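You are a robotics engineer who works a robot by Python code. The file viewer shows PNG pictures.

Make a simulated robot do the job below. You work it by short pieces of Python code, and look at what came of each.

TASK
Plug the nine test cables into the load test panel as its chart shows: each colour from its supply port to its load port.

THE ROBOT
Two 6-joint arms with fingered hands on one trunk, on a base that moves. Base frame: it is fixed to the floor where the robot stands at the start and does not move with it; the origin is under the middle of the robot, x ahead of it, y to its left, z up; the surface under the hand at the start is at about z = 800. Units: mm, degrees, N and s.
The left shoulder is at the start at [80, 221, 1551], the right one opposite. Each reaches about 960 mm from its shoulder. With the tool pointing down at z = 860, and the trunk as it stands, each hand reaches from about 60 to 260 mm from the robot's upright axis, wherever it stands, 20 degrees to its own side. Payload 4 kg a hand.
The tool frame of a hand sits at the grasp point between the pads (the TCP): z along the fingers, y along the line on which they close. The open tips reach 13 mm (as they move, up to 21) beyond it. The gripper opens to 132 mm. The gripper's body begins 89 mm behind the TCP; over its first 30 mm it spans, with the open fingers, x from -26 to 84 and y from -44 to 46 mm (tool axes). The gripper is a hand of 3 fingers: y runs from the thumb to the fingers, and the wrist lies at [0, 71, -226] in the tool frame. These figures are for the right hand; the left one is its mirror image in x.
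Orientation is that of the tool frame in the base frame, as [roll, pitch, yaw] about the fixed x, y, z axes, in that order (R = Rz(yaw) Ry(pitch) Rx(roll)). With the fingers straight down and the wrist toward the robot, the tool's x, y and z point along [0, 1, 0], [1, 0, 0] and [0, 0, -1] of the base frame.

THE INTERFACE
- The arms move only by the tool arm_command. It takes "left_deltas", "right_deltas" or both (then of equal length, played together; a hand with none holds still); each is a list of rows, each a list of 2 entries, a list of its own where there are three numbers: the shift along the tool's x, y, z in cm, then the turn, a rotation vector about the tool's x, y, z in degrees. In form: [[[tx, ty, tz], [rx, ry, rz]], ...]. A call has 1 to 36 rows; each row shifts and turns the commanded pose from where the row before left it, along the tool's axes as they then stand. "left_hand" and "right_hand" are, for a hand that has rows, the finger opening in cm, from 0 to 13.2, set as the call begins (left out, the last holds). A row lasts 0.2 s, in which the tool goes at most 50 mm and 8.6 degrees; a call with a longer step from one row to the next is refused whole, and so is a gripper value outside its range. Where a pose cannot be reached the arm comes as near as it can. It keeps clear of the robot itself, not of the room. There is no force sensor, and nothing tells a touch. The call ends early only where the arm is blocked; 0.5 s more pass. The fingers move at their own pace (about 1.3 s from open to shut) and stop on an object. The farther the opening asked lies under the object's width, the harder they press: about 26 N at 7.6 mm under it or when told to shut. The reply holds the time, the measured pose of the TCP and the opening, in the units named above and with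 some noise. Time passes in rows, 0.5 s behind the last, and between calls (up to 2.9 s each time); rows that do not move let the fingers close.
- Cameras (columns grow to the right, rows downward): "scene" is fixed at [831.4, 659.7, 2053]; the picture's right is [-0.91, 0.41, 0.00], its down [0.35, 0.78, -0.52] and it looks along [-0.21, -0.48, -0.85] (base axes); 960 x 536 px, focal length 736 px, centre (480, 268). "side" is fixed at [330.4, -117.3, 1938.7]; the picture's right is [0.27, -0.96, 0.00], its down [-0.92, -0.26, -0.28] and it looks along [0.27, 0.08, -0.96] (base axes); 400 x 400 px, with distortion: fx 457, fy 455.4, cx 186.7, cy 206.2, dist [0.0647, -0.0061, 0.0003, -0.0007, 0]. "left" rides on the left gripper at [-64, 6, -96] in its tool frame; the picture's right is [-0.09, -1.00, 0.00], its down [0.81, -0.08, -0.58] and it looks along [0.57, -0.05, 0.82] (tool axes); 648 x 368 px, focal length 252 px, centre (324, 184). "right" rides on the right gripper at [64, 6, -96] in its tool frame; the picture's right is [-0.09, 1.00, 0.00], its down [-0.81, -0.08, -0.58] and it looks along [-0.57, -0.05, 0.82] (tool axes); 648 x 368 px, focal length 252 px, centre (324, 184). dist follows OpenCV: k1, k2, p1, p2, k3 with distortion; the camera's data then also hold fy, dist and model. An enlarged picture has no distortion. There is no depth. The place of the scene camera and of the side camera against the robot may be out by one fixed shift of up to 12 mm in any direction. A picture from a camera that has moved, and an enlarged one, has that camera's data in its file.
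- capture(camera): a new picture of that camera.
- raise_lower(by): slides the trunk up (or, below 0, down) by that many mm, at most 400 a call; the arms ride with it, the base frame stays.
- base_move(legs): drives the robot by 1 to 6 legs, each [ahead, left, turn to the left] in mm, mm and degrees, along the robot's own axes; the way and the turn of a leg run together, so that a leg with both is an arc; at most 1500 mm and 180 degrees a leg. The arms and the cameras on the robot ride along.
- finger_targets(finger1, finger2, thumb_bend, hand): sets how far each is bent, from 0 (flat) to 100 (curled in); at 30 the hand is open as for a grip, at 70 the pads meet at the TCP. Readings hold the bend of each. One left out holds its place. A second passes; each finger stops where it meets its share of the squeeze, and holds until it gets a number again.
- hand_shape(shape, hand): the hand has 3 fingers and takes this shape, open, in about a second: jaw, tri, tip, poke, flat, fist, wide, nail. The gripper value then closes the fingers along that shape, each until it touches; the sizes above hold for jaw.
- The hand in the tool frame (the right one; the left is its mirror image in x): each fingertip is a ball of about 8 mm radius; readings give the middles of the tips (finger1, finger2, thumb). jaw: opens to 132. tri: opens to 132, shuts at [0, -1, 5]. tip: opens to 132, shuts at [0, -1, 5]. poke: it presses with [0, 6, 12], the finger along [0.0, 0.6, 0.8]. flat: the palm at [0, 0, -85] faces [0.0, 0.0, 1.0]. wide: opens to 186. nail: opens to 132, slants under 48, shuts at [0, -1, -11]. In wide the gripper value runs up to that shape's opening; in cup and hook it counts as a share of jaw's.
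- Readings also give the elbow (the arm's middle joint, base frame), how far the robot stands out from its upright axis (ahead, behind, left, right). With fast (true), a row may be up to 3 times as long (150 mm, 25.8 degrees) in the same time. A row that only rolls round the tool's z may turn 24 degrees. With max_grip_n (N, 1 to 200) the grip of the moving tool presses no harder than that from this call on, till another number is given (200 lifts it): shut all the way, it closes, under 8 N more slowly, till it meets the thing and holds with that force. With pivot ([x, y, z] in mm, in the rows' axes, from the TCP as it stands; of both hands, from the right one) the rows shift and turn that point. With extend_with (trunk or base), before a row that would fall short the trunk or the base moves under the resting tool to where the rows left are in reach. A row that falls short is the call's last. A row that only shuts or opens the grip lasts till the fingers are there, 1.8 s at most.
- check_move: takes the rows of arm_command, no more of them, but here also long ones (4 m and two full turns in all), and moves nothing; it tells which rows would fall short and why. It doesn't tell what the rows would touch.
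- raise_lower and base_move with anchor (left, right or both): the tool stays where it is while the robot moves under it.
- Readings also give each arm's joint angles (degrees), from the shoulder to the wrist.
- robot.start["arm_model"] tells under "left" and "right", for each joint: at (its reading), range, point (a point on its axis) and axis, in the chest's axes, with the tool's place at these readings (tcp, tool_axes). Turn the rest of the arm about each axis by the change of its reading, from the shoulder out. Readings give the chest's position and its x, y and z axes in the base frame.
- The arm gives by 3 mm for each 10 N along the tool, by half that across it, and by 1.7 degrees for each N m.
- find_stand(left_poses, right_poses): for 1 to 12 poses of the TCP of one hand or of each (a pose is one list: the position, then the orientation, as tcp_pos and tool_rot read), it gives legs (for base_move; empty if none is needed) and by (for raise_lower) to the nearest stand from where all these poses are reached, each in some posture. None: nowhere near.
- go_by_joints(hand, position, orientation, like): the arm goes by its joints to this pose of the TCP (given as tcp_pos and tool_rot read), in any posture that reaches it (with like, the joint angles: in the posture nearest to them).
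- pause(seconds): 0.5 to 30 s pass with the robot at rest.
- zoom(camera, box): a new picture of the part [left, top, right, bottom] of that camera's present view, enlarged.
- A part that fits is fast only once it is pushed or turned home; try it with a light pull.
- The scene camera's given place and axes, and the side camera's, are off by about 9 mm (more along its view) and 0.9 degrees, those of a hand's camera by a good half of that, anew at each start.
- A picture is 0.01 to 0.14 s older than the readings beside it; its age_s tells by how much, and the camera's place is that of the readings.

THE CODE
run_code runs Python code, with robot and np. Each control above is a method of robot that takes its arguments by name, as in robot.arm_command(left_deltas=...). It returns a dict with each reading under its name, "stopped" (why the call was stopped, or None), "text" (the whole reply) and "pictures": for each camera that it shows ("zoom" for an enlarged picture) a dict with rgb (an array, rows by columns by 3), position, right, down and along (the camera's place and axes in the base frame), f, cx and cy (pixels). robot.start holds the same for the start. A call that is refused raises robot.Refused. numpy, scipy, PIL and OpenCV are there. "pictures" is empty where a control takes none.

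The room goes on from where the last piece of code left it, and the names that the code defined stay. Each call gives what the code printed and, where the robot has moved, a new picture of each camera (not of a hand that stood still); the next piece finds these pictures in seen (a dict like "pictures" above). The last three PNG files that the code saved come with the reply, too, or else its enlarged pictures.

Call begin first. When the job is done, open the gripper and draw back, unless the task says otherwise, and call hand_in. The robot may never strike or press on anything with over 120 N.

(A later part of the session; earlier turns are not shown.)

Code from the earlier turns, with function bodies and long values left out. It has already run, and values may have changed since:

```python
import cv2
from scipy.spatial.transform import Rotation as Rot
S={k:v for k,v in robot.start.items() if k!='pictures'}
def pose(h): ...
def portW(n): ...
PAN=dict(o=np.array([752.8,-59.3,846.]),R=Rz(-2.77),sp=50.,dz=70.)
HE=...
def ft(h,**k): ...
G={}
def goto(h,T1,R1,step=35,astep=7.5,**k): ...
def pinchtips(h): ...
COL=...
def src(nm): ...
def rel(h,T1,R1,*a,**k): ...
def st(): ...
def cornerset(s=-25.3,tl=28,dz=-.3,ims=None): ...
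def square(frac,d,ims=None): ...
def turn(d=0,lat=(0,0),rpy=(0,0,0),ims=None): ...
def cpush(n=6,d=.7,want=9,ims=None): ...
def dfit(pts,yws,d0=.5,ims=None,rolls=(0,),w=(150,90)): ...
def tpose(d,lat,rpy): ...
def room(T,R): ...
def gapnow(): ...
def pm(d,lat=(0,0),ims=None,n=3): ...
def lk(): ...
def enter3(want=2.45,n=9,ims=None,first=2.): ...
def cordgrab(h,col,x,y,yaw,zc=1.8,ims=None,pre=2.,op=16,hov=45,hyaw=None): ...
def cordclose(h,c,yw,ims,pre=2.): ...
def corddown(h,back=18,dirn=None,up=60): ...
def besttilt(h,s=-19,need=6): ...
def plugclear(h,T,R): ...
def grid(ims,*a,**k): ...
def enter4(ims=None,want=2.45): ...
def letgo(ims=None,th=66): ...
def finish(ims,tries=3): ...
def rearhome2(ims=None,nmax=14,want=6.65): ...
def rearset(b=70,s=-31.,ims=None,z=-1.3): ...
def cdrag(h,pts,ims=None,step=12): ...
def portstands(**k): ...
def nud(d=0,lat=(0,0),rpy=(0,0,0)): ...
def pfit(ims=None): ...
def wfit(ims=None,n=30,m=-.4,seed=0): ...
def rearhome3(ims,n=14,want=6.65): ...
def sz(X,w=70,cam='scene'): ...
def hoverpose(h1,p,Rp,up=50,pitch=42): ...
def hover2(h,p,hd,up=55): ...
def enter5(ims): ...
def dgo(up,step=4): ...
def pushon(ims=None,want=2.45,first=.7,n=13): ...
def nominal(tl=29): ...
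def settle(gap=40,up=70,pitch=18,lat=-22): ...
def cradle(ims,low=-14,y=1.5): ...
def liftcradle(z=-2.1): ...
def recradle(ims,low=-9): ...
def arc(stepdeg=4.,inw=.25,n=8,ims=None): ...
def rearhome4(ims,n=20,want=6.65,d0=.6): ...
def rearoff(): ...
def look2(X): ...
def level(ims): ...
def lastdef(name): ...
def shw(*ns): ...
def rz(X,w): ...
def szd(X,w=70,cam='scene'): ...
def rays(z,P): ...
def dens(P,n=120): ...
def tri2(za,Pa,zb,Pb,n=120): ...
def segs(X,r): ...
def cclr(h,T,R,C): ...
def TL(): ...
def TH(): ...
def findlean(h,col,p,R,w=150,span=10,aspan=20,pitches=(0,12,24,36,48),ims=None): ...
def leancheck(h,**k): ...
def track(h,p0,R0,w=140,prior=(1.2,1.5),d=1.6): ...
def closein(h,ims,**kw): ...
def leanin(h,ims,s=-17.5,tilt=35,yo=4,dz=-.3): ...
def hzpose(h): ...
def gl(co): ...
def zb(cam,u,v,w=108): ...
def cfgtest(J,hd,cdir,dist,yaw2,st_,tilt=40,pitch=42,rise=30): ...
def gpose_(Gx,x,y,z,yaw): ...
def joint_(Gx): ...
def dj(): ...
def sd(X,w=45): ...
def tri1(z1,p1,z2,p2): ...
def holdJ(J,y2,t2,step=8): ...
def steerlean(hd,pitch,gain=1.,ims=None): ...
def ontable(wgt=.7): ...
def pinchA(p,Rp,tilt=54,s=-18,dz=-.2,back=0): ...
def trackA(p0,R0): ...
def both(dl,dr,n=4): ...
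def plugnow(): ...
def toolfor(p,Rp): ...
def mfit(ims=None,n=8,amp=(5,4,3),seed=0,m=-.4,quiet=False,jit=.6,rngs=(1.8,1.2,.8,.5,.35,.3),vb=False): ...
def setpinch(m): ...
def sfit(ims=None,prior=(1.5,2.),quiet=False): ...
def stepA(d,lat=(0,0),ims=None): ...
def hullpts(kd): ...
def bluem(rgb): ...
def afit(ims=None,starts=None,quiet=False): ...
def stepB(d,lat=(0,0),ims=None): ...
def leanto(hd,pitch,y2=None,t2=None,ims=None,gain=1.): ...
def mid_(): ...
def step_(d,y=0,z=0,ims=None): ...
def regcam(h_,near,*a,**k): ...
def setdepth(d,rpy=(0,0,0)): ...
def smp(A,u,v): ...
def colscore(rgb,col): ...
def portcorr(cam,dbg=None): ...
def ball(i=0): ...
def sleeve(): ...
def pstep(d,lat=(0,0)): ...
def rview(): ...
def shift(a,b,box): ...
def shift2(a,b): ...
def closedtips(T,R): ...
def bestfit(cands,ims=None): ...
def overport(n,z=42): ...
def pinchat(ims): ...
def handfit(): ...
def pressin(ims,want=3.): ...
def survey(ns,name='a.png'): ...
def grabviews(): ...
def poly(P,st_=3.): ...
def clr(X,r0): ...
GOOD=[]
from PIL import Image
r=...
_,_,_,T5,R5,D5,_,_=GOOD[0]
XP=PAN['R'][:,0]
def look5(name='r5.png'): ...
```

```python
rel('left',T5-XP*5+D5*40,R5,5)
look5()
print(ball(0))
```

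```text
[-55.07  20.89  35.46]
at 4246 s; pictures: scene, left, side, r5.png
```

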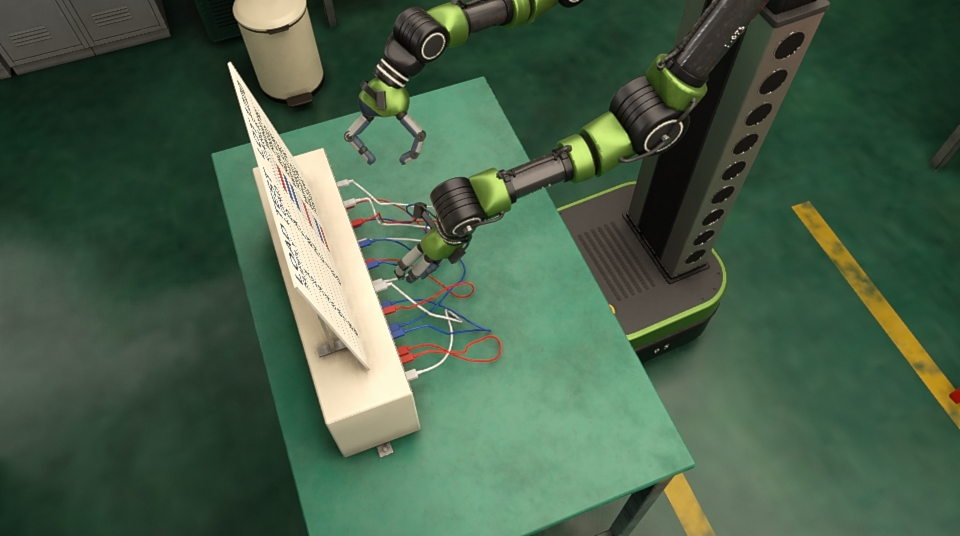

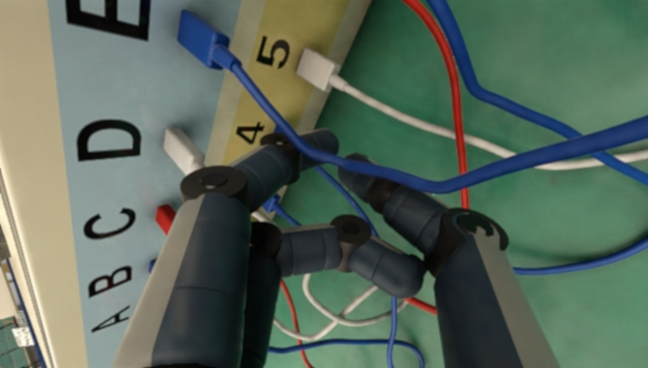

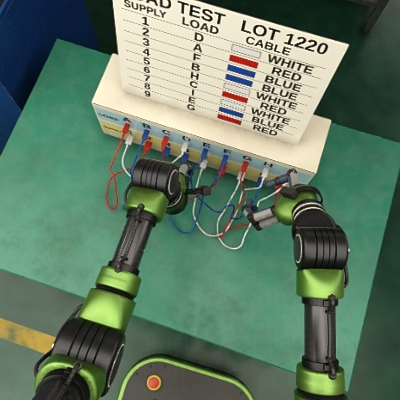

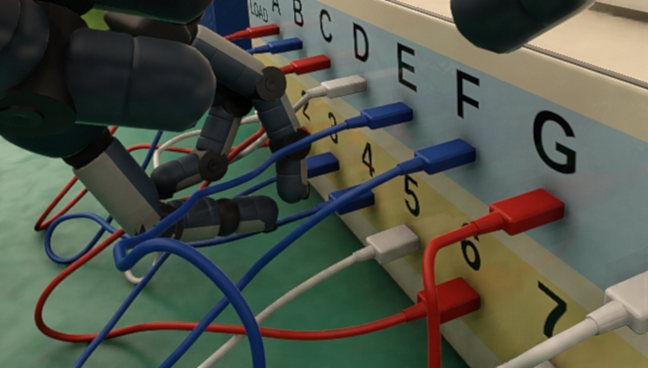

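```python
rel('left',T5-XP*5+D5*18,R5,4)
look5()
print(ball(0))
```

```text
[-43.95  15.31  17.32]
at 4247 s; pictures: scene, left, side, r5.png
```

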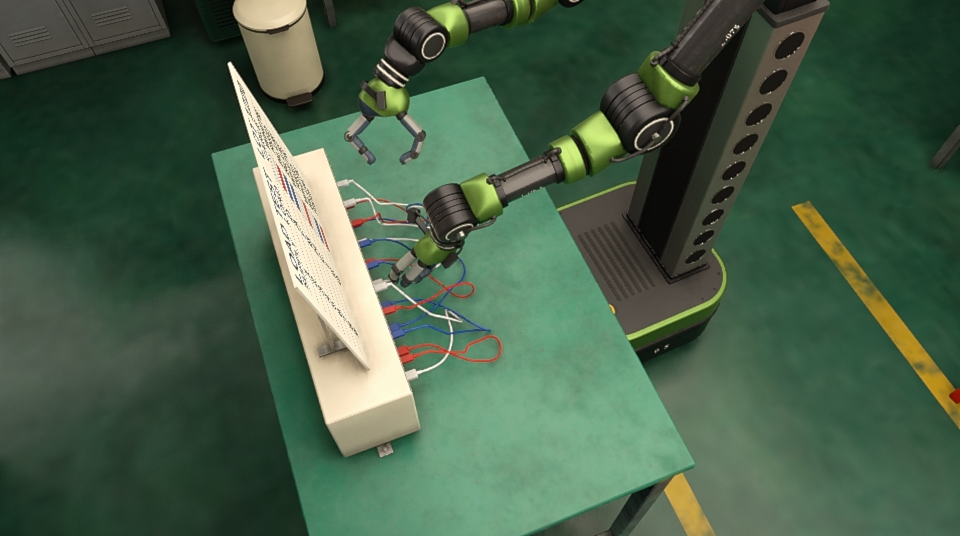

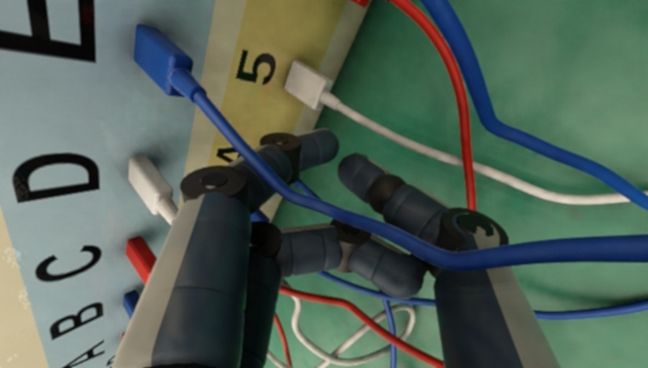

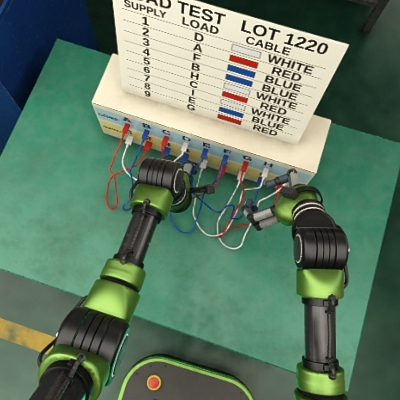

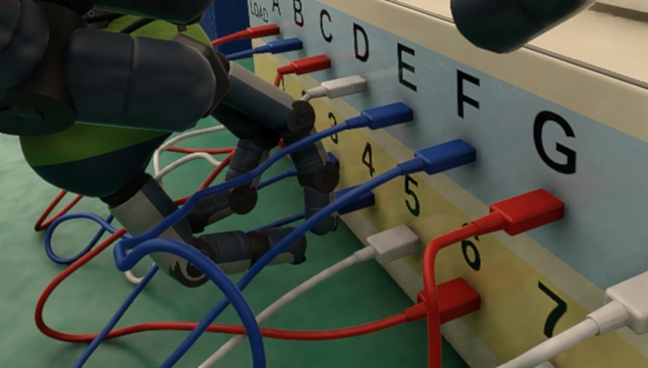

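```python
rel('left',T5-XP*6+D5*6,R5,3)
print('cmd',ball(0))
keepT,keepR=G['T'].copy(),G['RT'].copy()
try:
    cam=regcam('left',portW('5'),verbose=True);Rt=cam[1]@HE['left'][1].T;Tt=cam[0]-Rt@HE['left'][0]
    print('fit',PAN['R'].T@(Tt+Rt@pinchtips('left')[0]-portW('5')), Rot.from_matrix(Rt@R5.T).as_rotvec(degrees=True))
except Exception as e: print(e)
T,R=pose('left');print('read',PAN['R'].T@(T+R@pinchtips('left')[0]-portW('5')))
look5()
z=robot.zoom(camera='left',box=[250,50,420,200])['pictures']['zoom'];Image.fromarray(z['rgb']).save('l5.png')
```

```text
cmd [-38.88  12.26   7.42]
fit [-38.27  10.84   7.66] [ 0.16 -0.38 -0.02]
read [-37.81  12.34   8.57]
at 4248 s; pictures: scene, left, side, r5.png, l5.png
```

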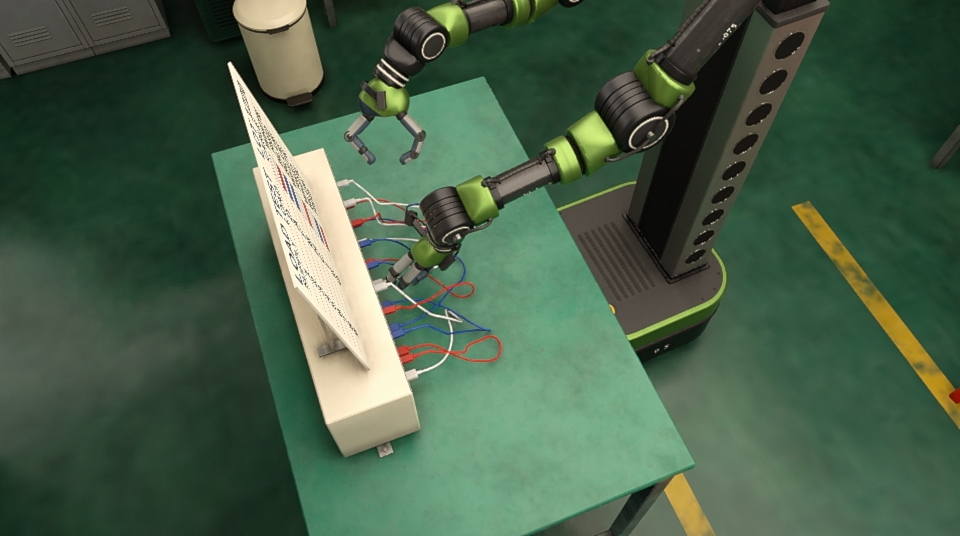

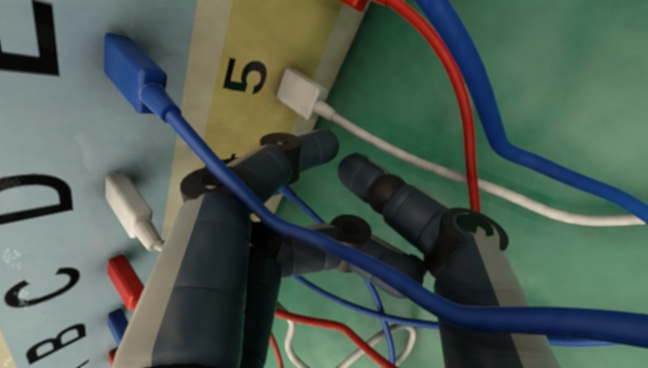

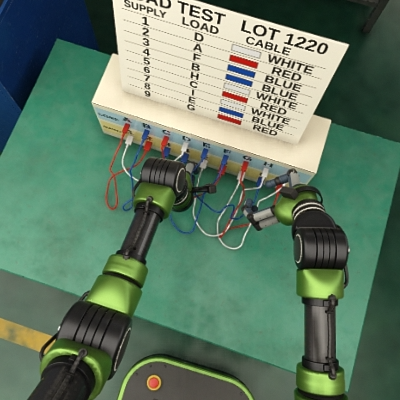

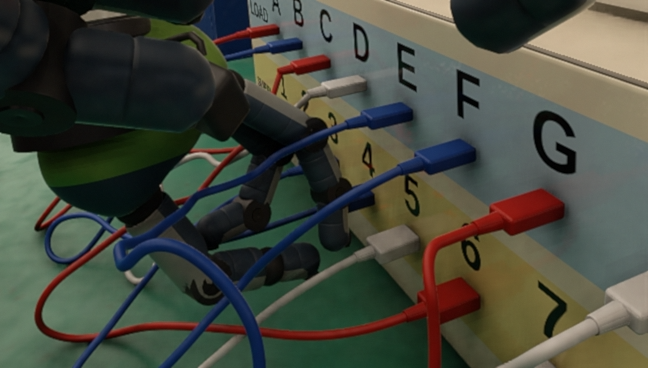

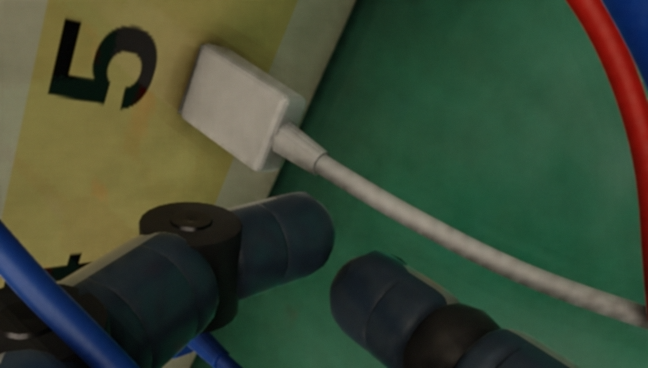

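```python
def fit5():
    cam=regcam('left',portW('5'),verbose=False);Rt=cam[1]@HE['left'][1].T;Tt=cam[0]-Rt@HE['left'][0]
    return np.round(PAN['R'].T@(Tt+Rt@pinchtips('left')[0]-portW('5')),1)
def step5(d):
    rel('left',G['T']+PAN['R']@np.array(d,float),R5,1.5)
c=robot.capture(camera='right')['pictures']['right']
def prj(c,P):
    X=P-np.array(c['position']);return np.array([c['cx']+c['f']*X@c['right']/(X@c['along']),c['cy']+c['f']*X@c['down']/(X@c['along'])])
u,v=prj(c,portW('5')+np.array([-14,0,6]));B5=[int(u-40),int(v-23),int(u+40),int(v+23)]
def z5():
    return robot.zoom(camera='right',box=B5)['pictures']['zoom']
step5([1.5,0,-3]);step5([1,0,-3.5])
print(fit5())
Z0=z5();Image.fromarray(Z0['rgb']).rotate(180).save('r5.png')
print(prj(Z0,portW('5')-XP*12)-prj(Z0,portW('5')-XP*13))
z=robot.zoom(camera='left',box=[250,50,420,200])['pictures']['zoom'];Image.fromarray(z['rgb']).save('l5.png')
```

```text
[-36.3  11.2   0.7]
[-5.68  1.9 ]
at 4250 s; pictures: scene, left, side, r5.png, l5.png
```

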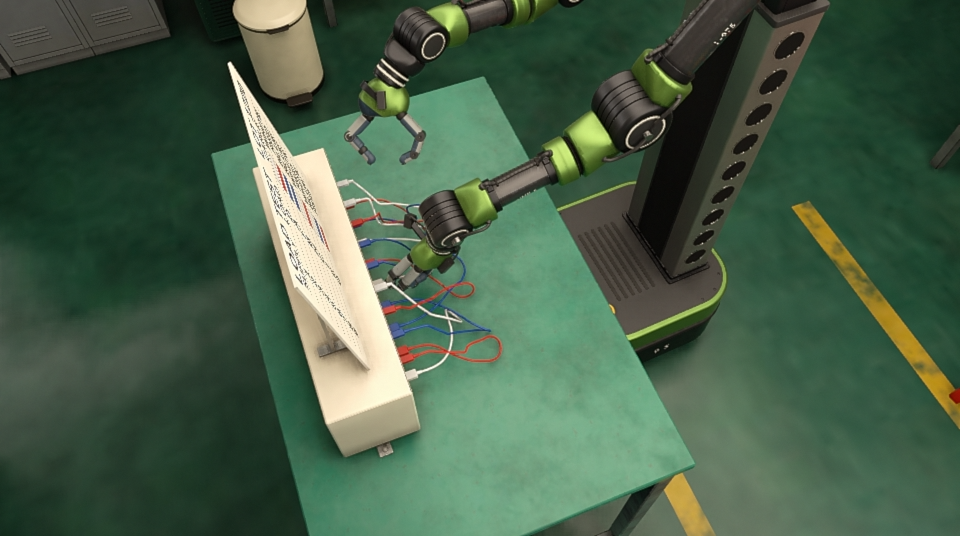

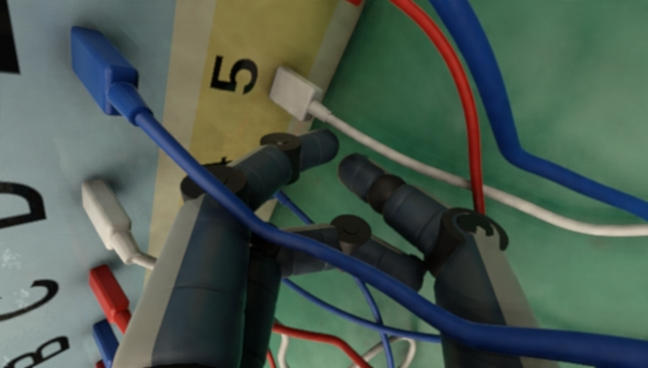

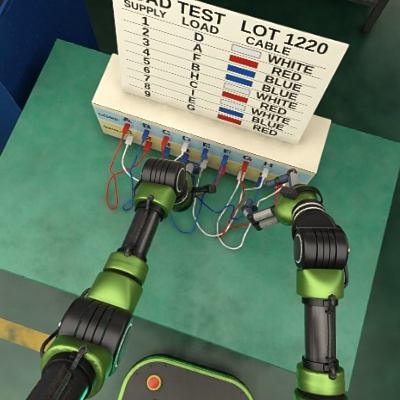

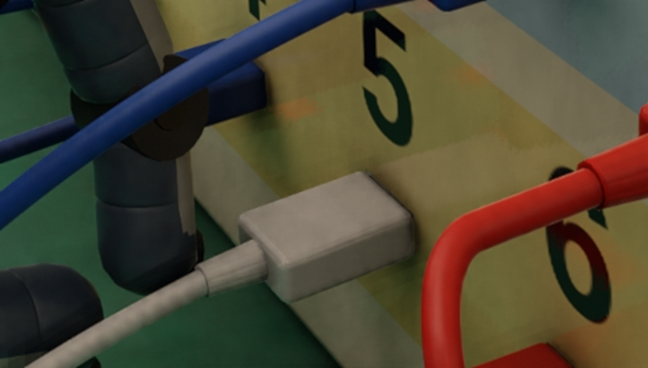

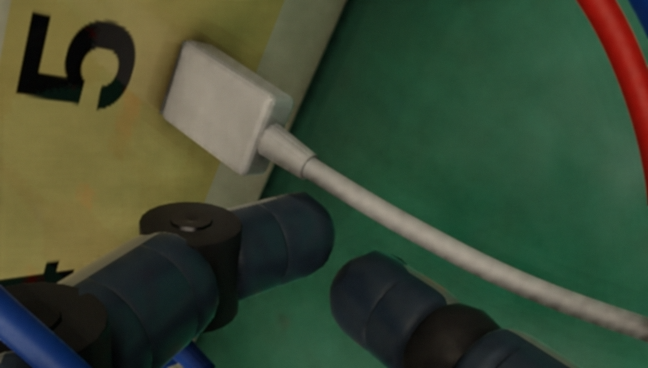

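```python
ZL=z
def ray_(c,u,v):
    d=np.array(c['along'])+np.array(c['right'])*(u-c['cx'])/c['f']+np.array(c['down'])*(v-c['cy'])/c['f'];return np.array(c['position']),d/np.linalg.norm(d)
def tri5(pr,pl):
    A=np.zeros((3,3));b=np.zeros(3);rs=[ray_(Z0,647-pr[0],367-pr[1]),ray_(ZL,*pl)]
    for o,d in rs: M=np.eye(3)-np.outer(d,d);A+=M;b+=M@o
    P=np.linalg.solve(A,b);return np.round(PAN['R'].T@(P-portW('5')),1),round(np.linalg.norm(np.cross(P-rs[0][0],rs[0][1])),1)
print('sleeve end',tri5((201,283),(308,167)))
print('rear top left',tri5((241,217),(247,168)))
print('rear top right',tri5((284,263),(276,98)))
print('ball',tri5((148,243),(291,235)))
```

```text
sleeve end (array([-37.3,  -3.3,  -2.9]), np.float64(1.1))
rear top left (array([-27.7,   2.5,   1. ]), np.float64(1.6))
rear top right (array([-27.4, -10.8,   1. ]), np.float64(1.7))
ball (array([-40.6,   8.5,  -2.1]), np.float64(1.2))
at 4250 s; pictures: none, as the robot has not moved
```

```python
def tm(a,b,box,m=25):
    x0,y0,x1,y1=box;A=cv2.GaussianBlur(a.astype(np.float32).mean(2),(0,0),1.2);B=cv2.GaussianBlur(b.astype(np.float32).mean(2),(0,0),1.2)
    X0,Y0=max(0,x0-m),max(0,y0-m)
    r=cv2.matchTemplate(B[Y0:y1+m,X0:x1+m],A[y0:y1,x0:x1],cv2.TM_CCOEFF_NORMED);_,mx,_,l=cv2.minMaxLoc(r);x,y=l
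    f=lambda p,q,s:0.5*(p-s)/(p-2*q+s)
    dx=f(r[y,x-1],r[y,x],r[y,x+1]) if 0<x<r.shape[1]-1 else 0;dy=f(r[y-1,x],r[y,x],r[y+1,x]) if 0<y<r.shape[0]-1 else 0
    return np.array([X0+x+dx-x0,Y0+y+dy-y0]),mx
A0=Z0['rgb'][::-1,::-1].copy()
def meas5(save='r5.png'):
    B=z5()['rgb'][::-1,::-1].copy()
    p,m1=tm(A0,B,(262,240,320,312));q,m2=tm(A0,B,(355,35,425,150));d=p-q
    Image.fromarray(B).save(save)
    return 'along %.2f across %.2f (px %s; %.2f %.2f)'%(d@[5.68,-1.9]/35.9,d@[1.9,5.68]/35.9,np.round(d,1),m1,m2)
step5([2.5,-1.9,0]);print(fit5(),meas5())
for i in range(4):
    step5([1,0,0]);print(fit5(),meas5())
z=robot.zoom(camera='left',box=[250,50,420,200])['pictures']['zoom'];Image.fromarray(z['rgb']).save('l5.png')
```

```text
[-32.8   9.5   1. ] along 0.05 across 0.11 (px [0.5 0.5]; 1.00 1.00)
[-32.9   9.4   1. ] along 0.09 across 0.13 (px [0.8 0.6]; 0.99 1.00)
[-31.8   9.6   0.7] along 0.05 across 0.12 (px [0.5 0.6]; 1.00 1.00)
[-31.7   8.9   0.7] along 0.11 across 0.16 (px [0.9 0.7]; 0.99 1.00)
[-31.6   8.8  -1.1] along 0.22 across 0.35 (px [1.9 1.6]; 0.99 1.00)
at 4253 s; pictures: scene, left, side, r5.png, l5.png
```

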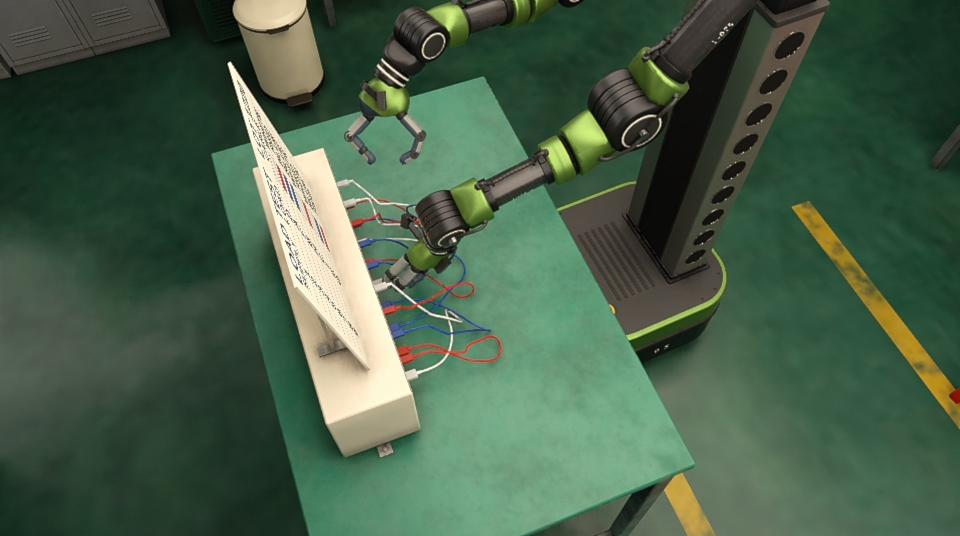

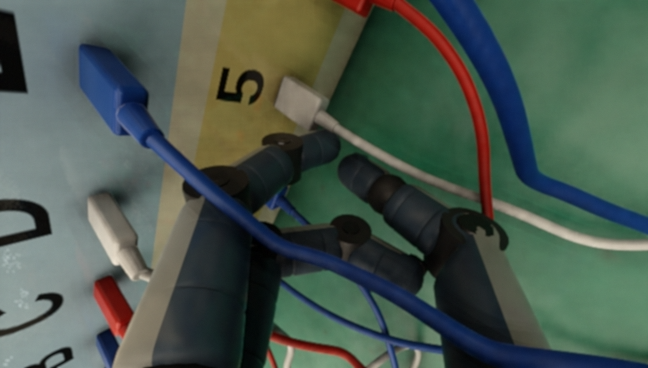

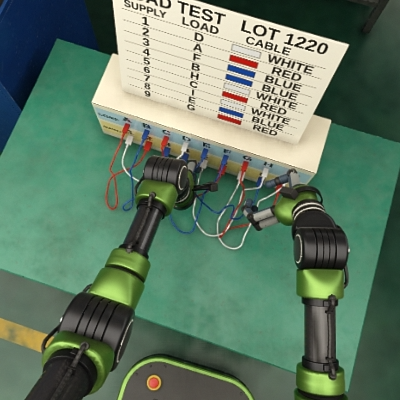

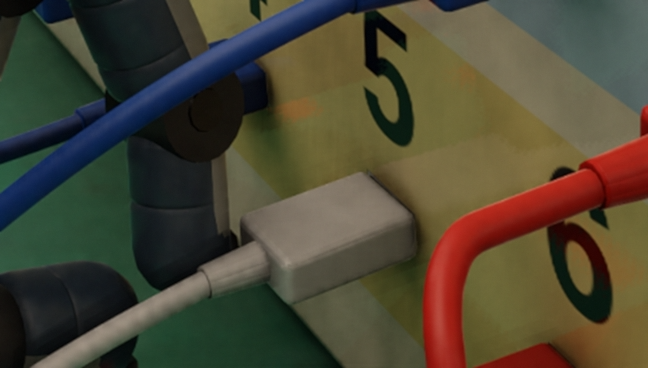

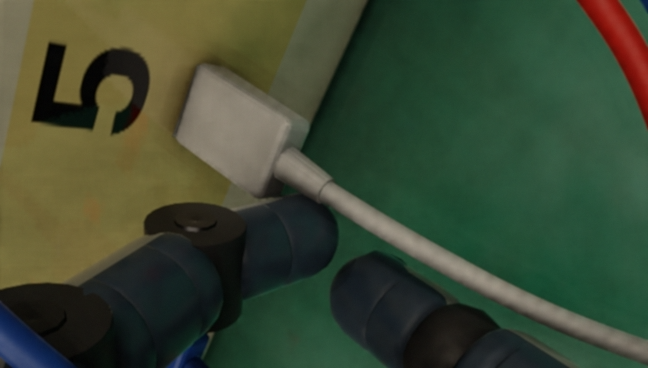

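```python
for i in range(4):
    step5([.8,0,0.1]);m=meas5();print(fit5(),np.round(ball(0),1),m,S['left_fingertips'][0])
    if abs(float(m.split()[3]))>.9: break
z=robot.zoom(camera='left',box=[250,50,420,200])['pictures']['zoom'];Image.fromarray(z['rgb']).save('l5.png')
```

```text
[-31.6   9.    1.5] [-29.9   9.7   2.1] along 0.03 across -0.39 (px [-0.5 -2.3]; 0.99 1.00) [-12.6, 7.9, 4.0]
[-32.2   9.6   1.1] [-29.1  10.4   1.7] along -0.01 across -0.59 (px [-1.2 -3.4]; 0.98 1.00) [-11.8, 7.9, 4.3]
[-31.5   8.2   0.2] [-29.1   8.9   0.5] along 0.22 across 0.13 (px [1.5 0.3]; 0.98 1.00) [-12.7, 6.0, 4.8]
[-30.6   8.8  -0. ] [-28.9   9.   -0.5] along 0.30 across 0.25 (px [2.2 0.8]; 0.99 0.99) [-12.2, 4.9, 5.3]
at 4257 s; pictures: scene, side, r5.png, l5.png
```

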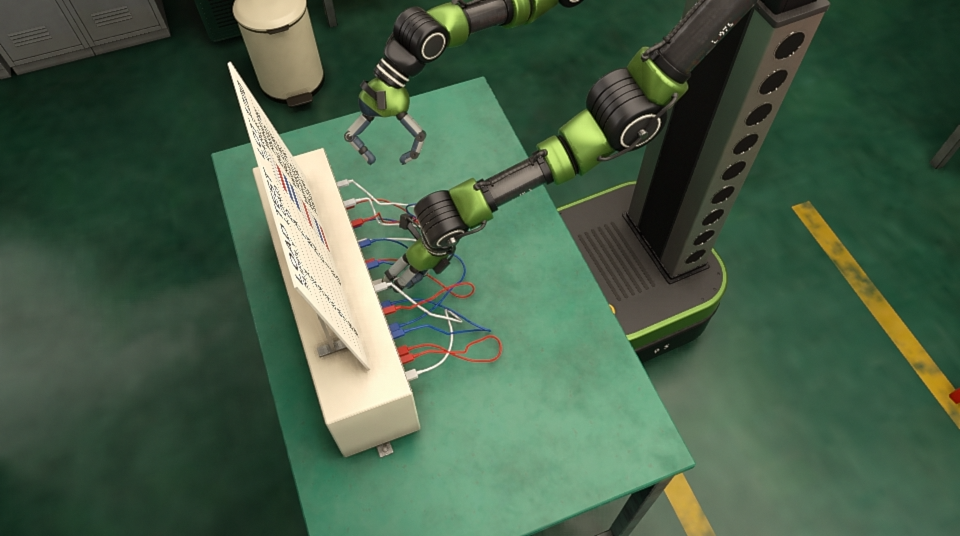

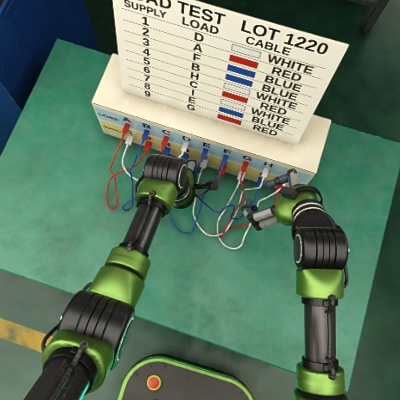

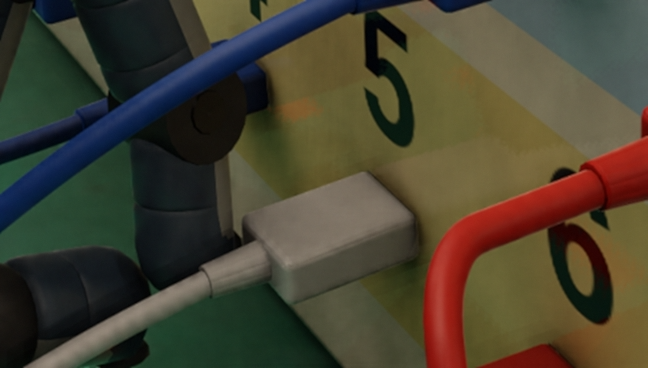

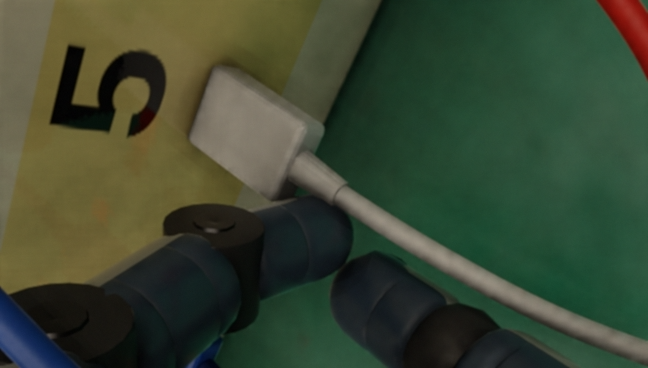

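```python
for i in range(4):
    step5([.8,0.15,0.45]);m=meas5();print(fit5(),np.round(ball(0),1),m,S['left_fingertips'][0],S['left_fingertips'][2])
    if abs(float(m.split()[3]))>.9: break
z=robot.zoom(camera='left',box=[250,50,420,200])['pictures']['zoom'];Image.fromarray(z['rgb']).save('l5.png')
```

```text
[-30.2   9.5   1.3] [-27.2  10.3   1.8] along 0.28 across -1.04 (px [-0.4 -6.5]; 0.95 1.00) [-11.8, 7.1, 4.4] [0.0, -9.6, 3.5]
at 4258 s; pictures: scene, side, r5.png, l5.png
```

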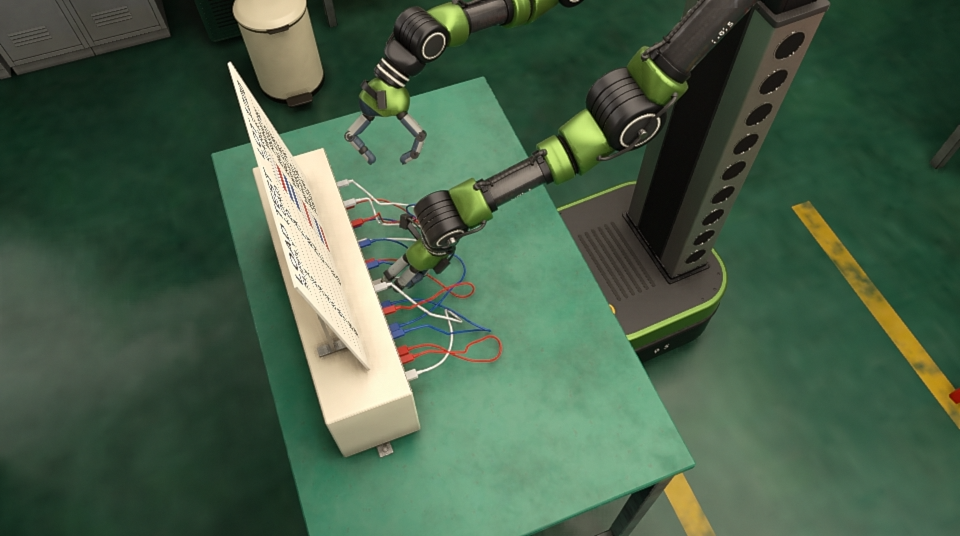

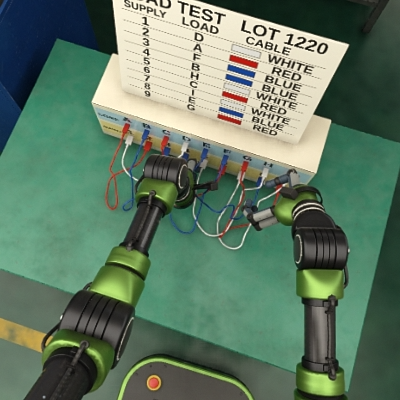

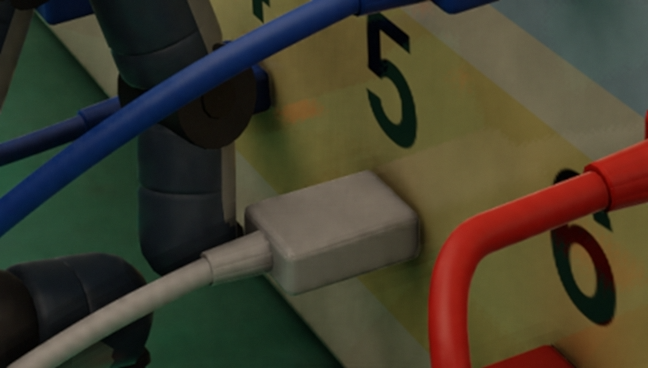

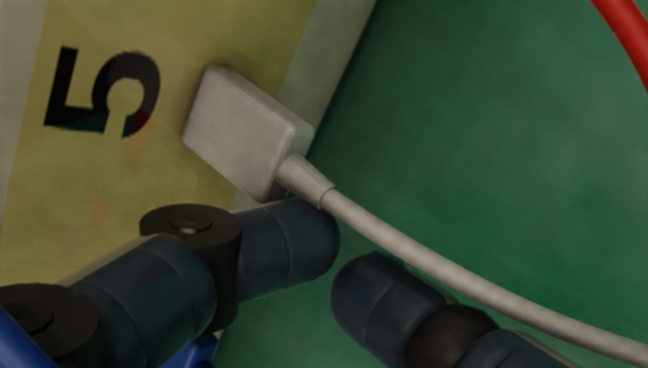

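```python
ac=-1.04
for i in range(4):
    step5([.3 if abs(ac)>.5 else .6,0,float(np.clip(ac*1.1,-1.2,.6))]);m=meas5();ac=float(m.split()[3]);print(fit5(),np.round(ball(0),1),m,S['left_fingertips'][0])
    if abs(ac)>1.2: break
z=robot.zoom(camera='left',box=[250,50,420,200])['pictures']['zoom'];Image.fromarray(z['rgb']).save('l5.png')
```

```text
[-30.8   9.5   0.6] [-26.9  10.3   0.7] along 0.32 across -0.25 (px [ 1.3 -2. ]; 0.98 1.00) [-11.8, 7.1, 4.4]
[-30.4   9.    0.6] [-27.5   9.5   0.6] along 0.36 across -0.26 (px [ 1.6 -2.2]; 0.98 1.00) [-12.3, 6.1, 3.5]
[-30.2   9.4  -0.8] [-25.2  10.3  -0.1] along 0.26 across 0.20 (px [1.8 0.7]; 0.99 1.00) [-11.9, 7.3, 4.9]
[-30.1   9.5  -0.8] [-24.6  10.3   0.1] along 0.30 across 0.17 (px [2.  0.4]; 0.99 1.00) [-11.9, 7.3, 4.9]
at 4261 s; pictures: scene, side, r5.png, l5.png
```

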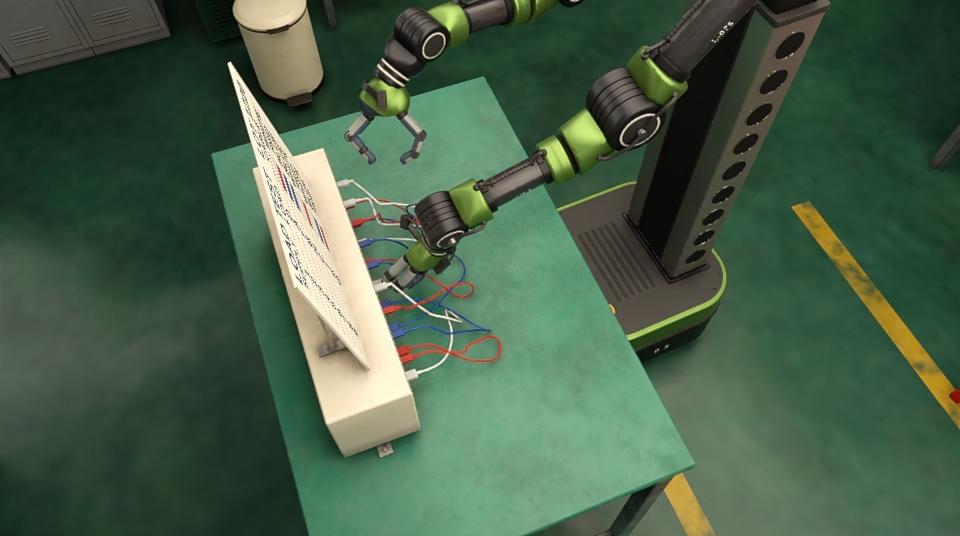

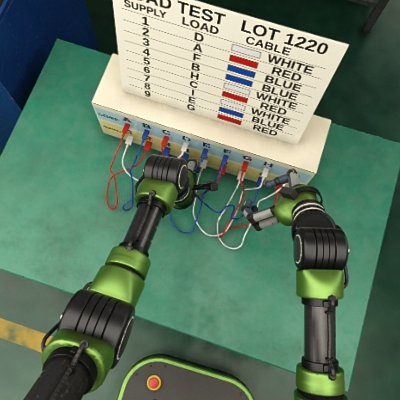

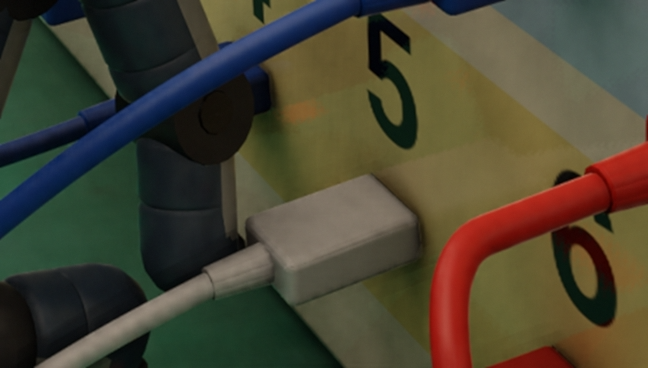

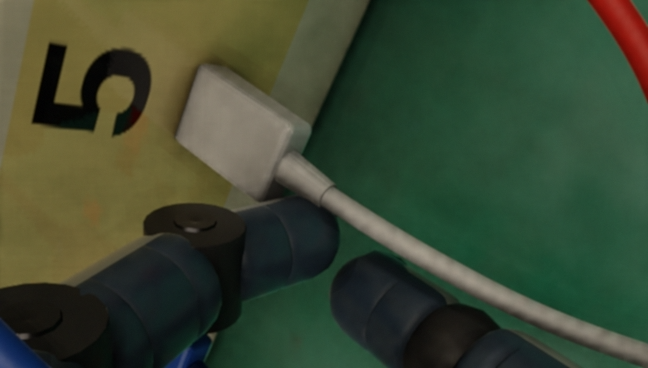

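```python
for i in range(3):
    step5([-2.5,0,0]);print(fit5(),meas5())
step5([-3,1.5,0]);print(fit5(),meas5())
rel('left',T5-XP*6+D5*6,R5,2)
rel('left',T5-XP*5+D5*18,R5,4)
print(meas5('r5a.png'))
look5()
```

```text
[-30.8   9.2   0.3] along 0.31 across -0.28 (px [ 1.2 -2.2]; 0.97 0.99)
[-31.3   8.7   0.4] along 0.36 across -0.49 (px [ 1.1 -3.5]; 0.98 1.00)
[-31.1   8.9   0.3] along 0.36 across -0.40 (px [ 1.3 -2.9]; 0.98 0.99)
[-33.7  10.4   0. ] along 0.36 across -0.54 (px [ 1.  -3.8]; 0.98 1.00)
along 0.22 across -0.66 (px [-0.  -4.2]; 0.99 1.00)
at 4267 s; pictures: scene, left, side, r5a.png, r5.png
```

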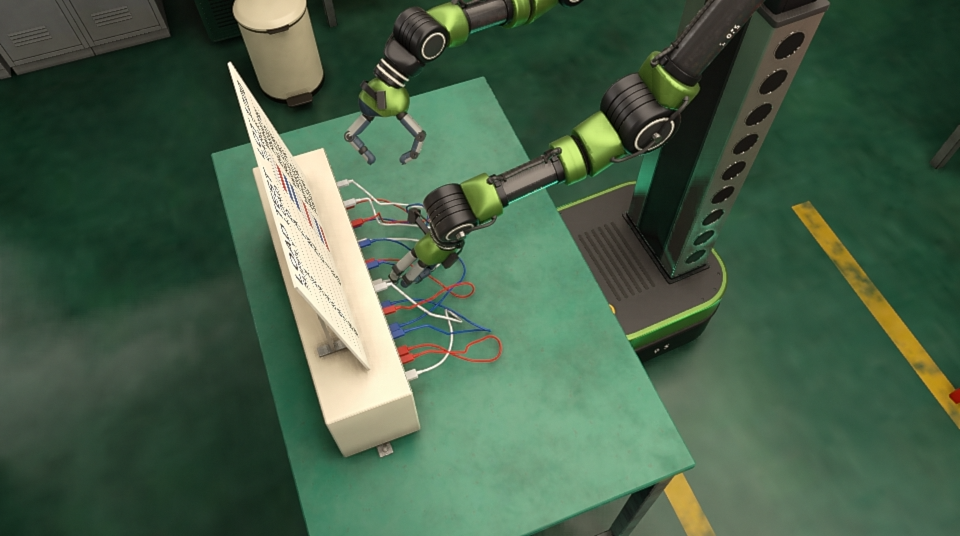

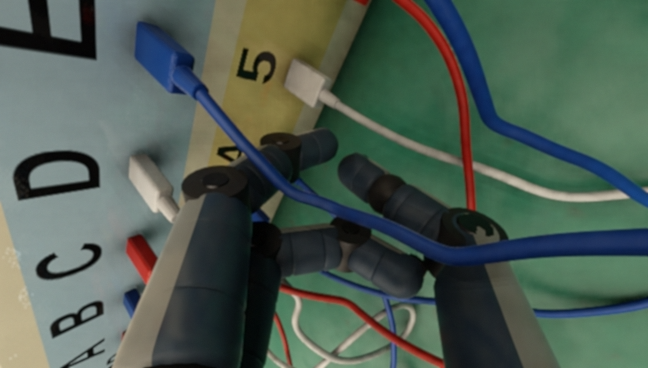

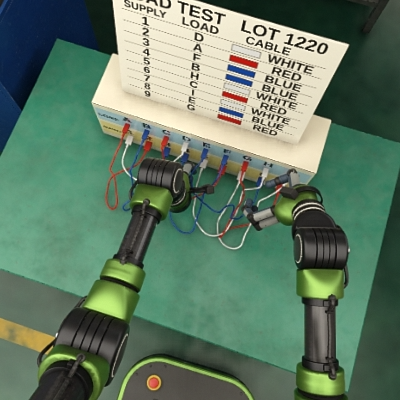

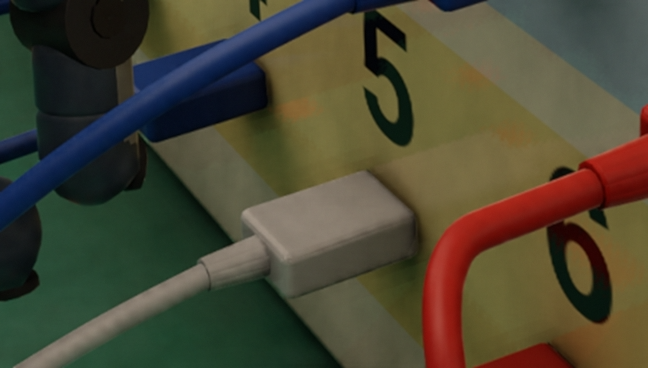

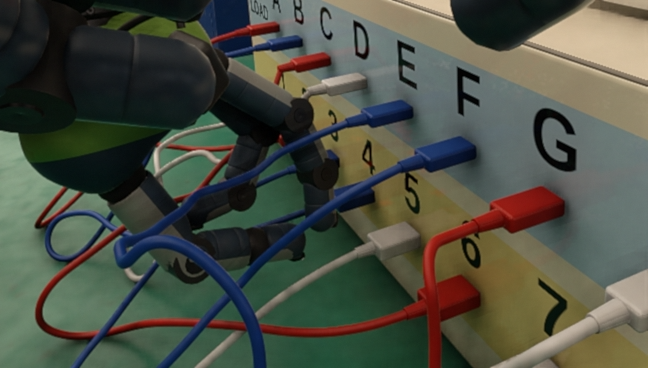

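```python
survey('5','a.png')
survey('5','a.png')
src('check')
```

```text
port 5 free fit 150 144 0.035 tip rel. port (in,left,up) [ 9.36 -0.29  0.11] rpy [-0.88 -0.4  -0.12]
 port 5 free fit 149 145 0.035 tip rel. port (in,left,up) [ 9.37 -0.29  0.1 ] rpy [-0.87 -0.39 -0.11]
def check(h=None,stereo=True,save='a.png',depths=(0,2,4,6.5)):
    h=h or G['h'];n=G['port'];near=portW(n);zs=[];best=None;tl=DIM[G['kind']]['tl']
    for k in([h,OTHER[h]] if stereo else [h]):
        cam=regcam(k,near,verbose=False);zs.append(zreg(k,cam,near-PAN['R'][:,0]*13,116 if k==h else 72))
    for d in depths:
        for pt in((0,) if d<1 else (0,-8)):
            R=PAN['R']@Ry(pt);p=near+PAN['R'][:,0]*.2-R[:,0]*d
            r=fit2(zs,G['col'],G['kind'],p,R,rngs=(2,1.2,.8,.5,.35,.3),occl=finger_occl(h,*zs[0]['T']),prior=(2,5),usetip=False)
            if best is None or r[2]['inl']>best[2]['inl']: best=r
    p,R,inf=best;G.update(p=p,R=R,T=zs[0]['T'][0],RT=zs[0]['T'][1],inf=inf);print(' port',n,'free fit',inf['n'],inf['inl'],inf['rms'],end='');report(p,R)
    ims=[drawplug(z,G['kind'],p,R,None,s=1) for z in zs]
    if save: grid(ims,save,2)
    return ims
at 4267 s; pictures: a.png
```

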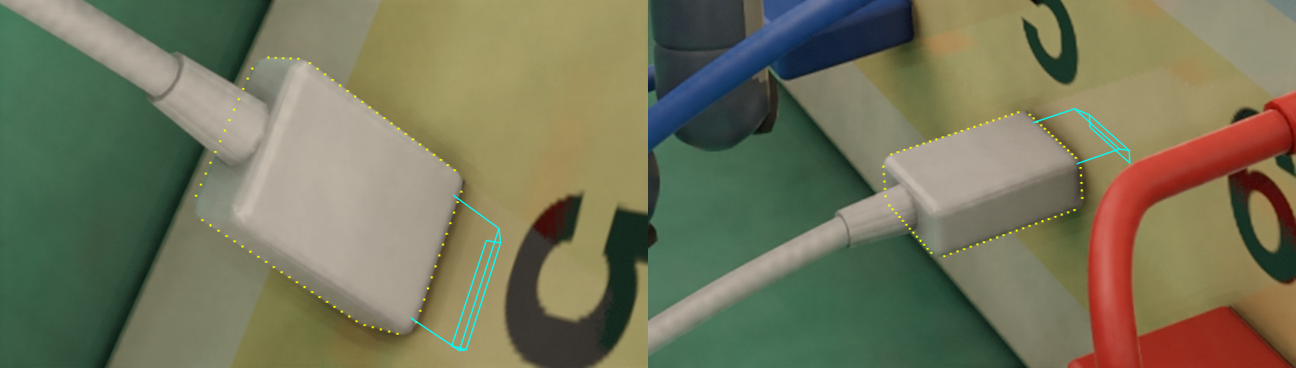

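```python
G['T'],G['RT']=pose('left')
rel('left',T5-XP*5+D5*40,R5,4)
rel('left',T5-XP*5+D5*70,R5,5)
rel('left',T5-XP*5+D5*110,R5,8)
look5()
try: survey('DE45','a.png')
except Exception as e: print(e)
```

```text
port D free fit 142 137 0.034 tip rel. port (in,left,up) [7.   0.13 0.1 ] rpy [ 1.56 -0.11 -0.04]
 port E free fit 116 111 0.021 tip rel. port (in,left,up) [7.06 0.07 0.08] rpy [ 0.04 -0.1  -0.36]
 port 4 free fit 122 116 0.029 tip rel. port (in,left,up) [ 9.45 -0.05  0.22] rpy [-3.28 -0.27 -0.03]
 port 5 free fit 156 118 0.041 tip rel. port (in,left,up) [ 8.87 -0.26  0.11] rpy [-0.68 -0.44 -0.23]
at 4272 s; pictures: scene, left, side, r5.png, a.png
```

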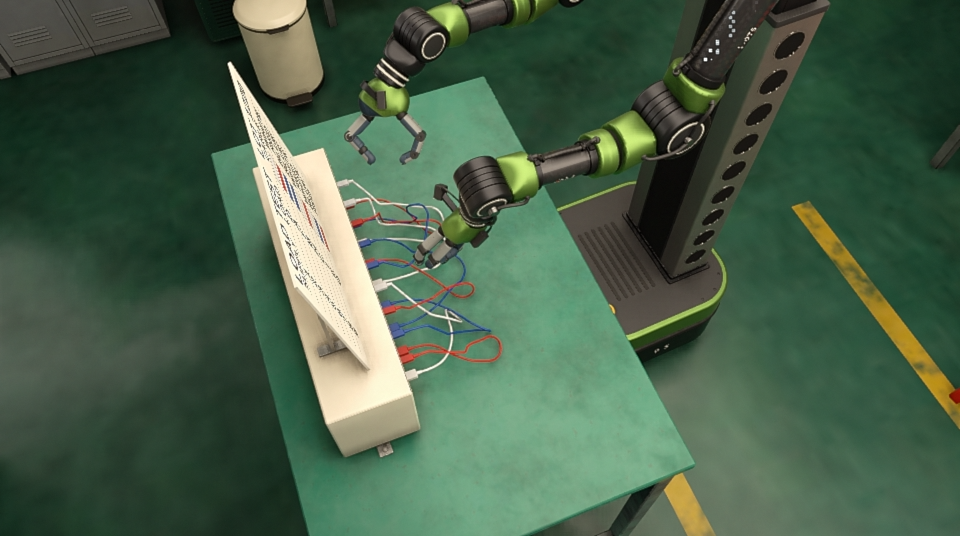

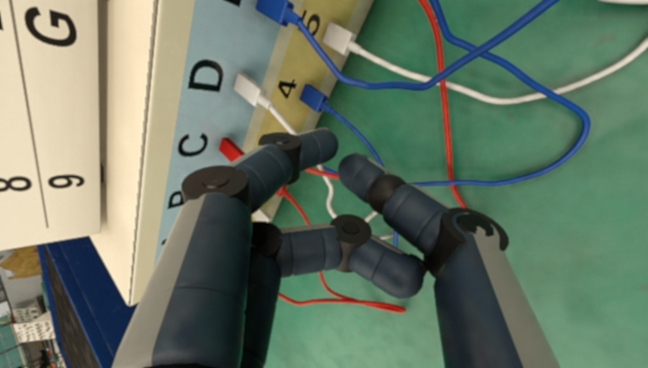

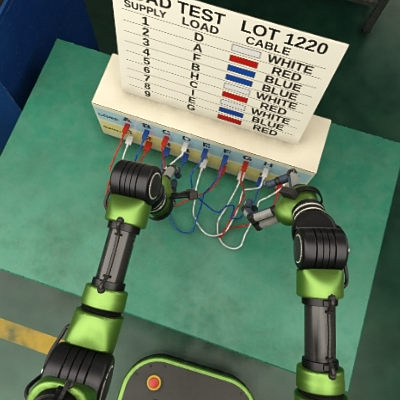

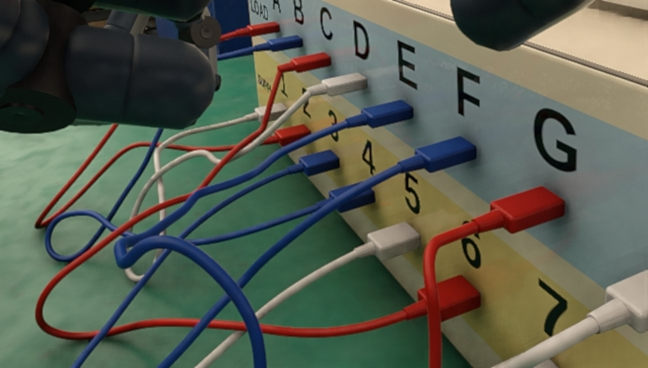

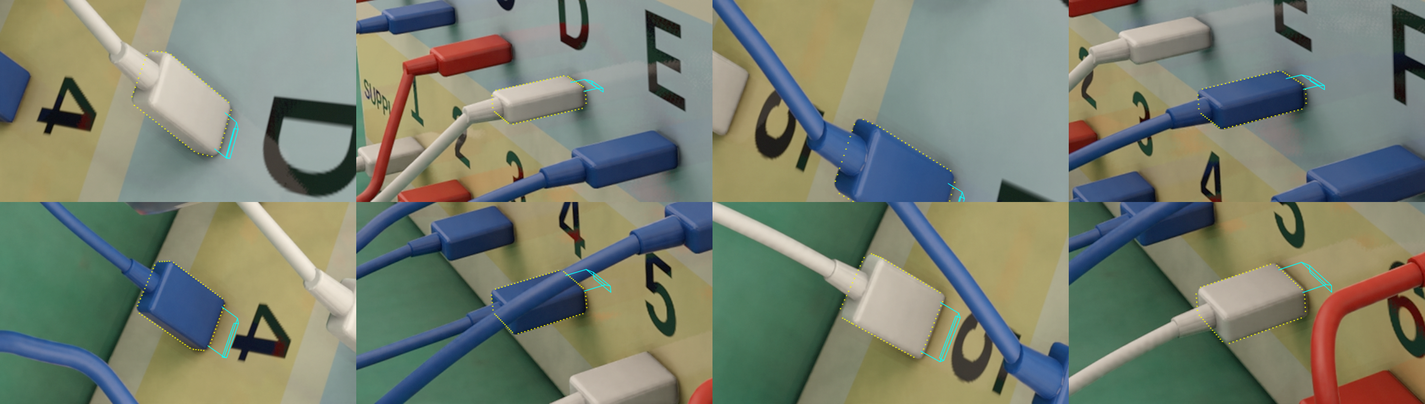

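```python
for i in range(3): print(meas5('r5a.png'))
survey('5','a.png');survey('5','a.png')
```

```text
along 0.01 across -0.76 (px [-1.4 -4.4]; 0.98 0.99)
along 0.01 across -0.76 (px [-1.4 -4.4]; 0.98 0.99)
along 0.01 across -0.76 (px [-1.4 -4.4]; 0.98 0.99)
 port 5 free fit 156 129 0.052 tip rel. port (in,left,up) [ 8.96  0.09 -0.15] rpy [-0.61  0.01  0.4 ]
 port 5 free fit 156 126 0.048 tip rel. port (in,left,up) [ 8.93  0.09 -0.15] rpy [-0.63  0.01  0.39]
at 4272 s; pictures: r5a.png, a.png
```

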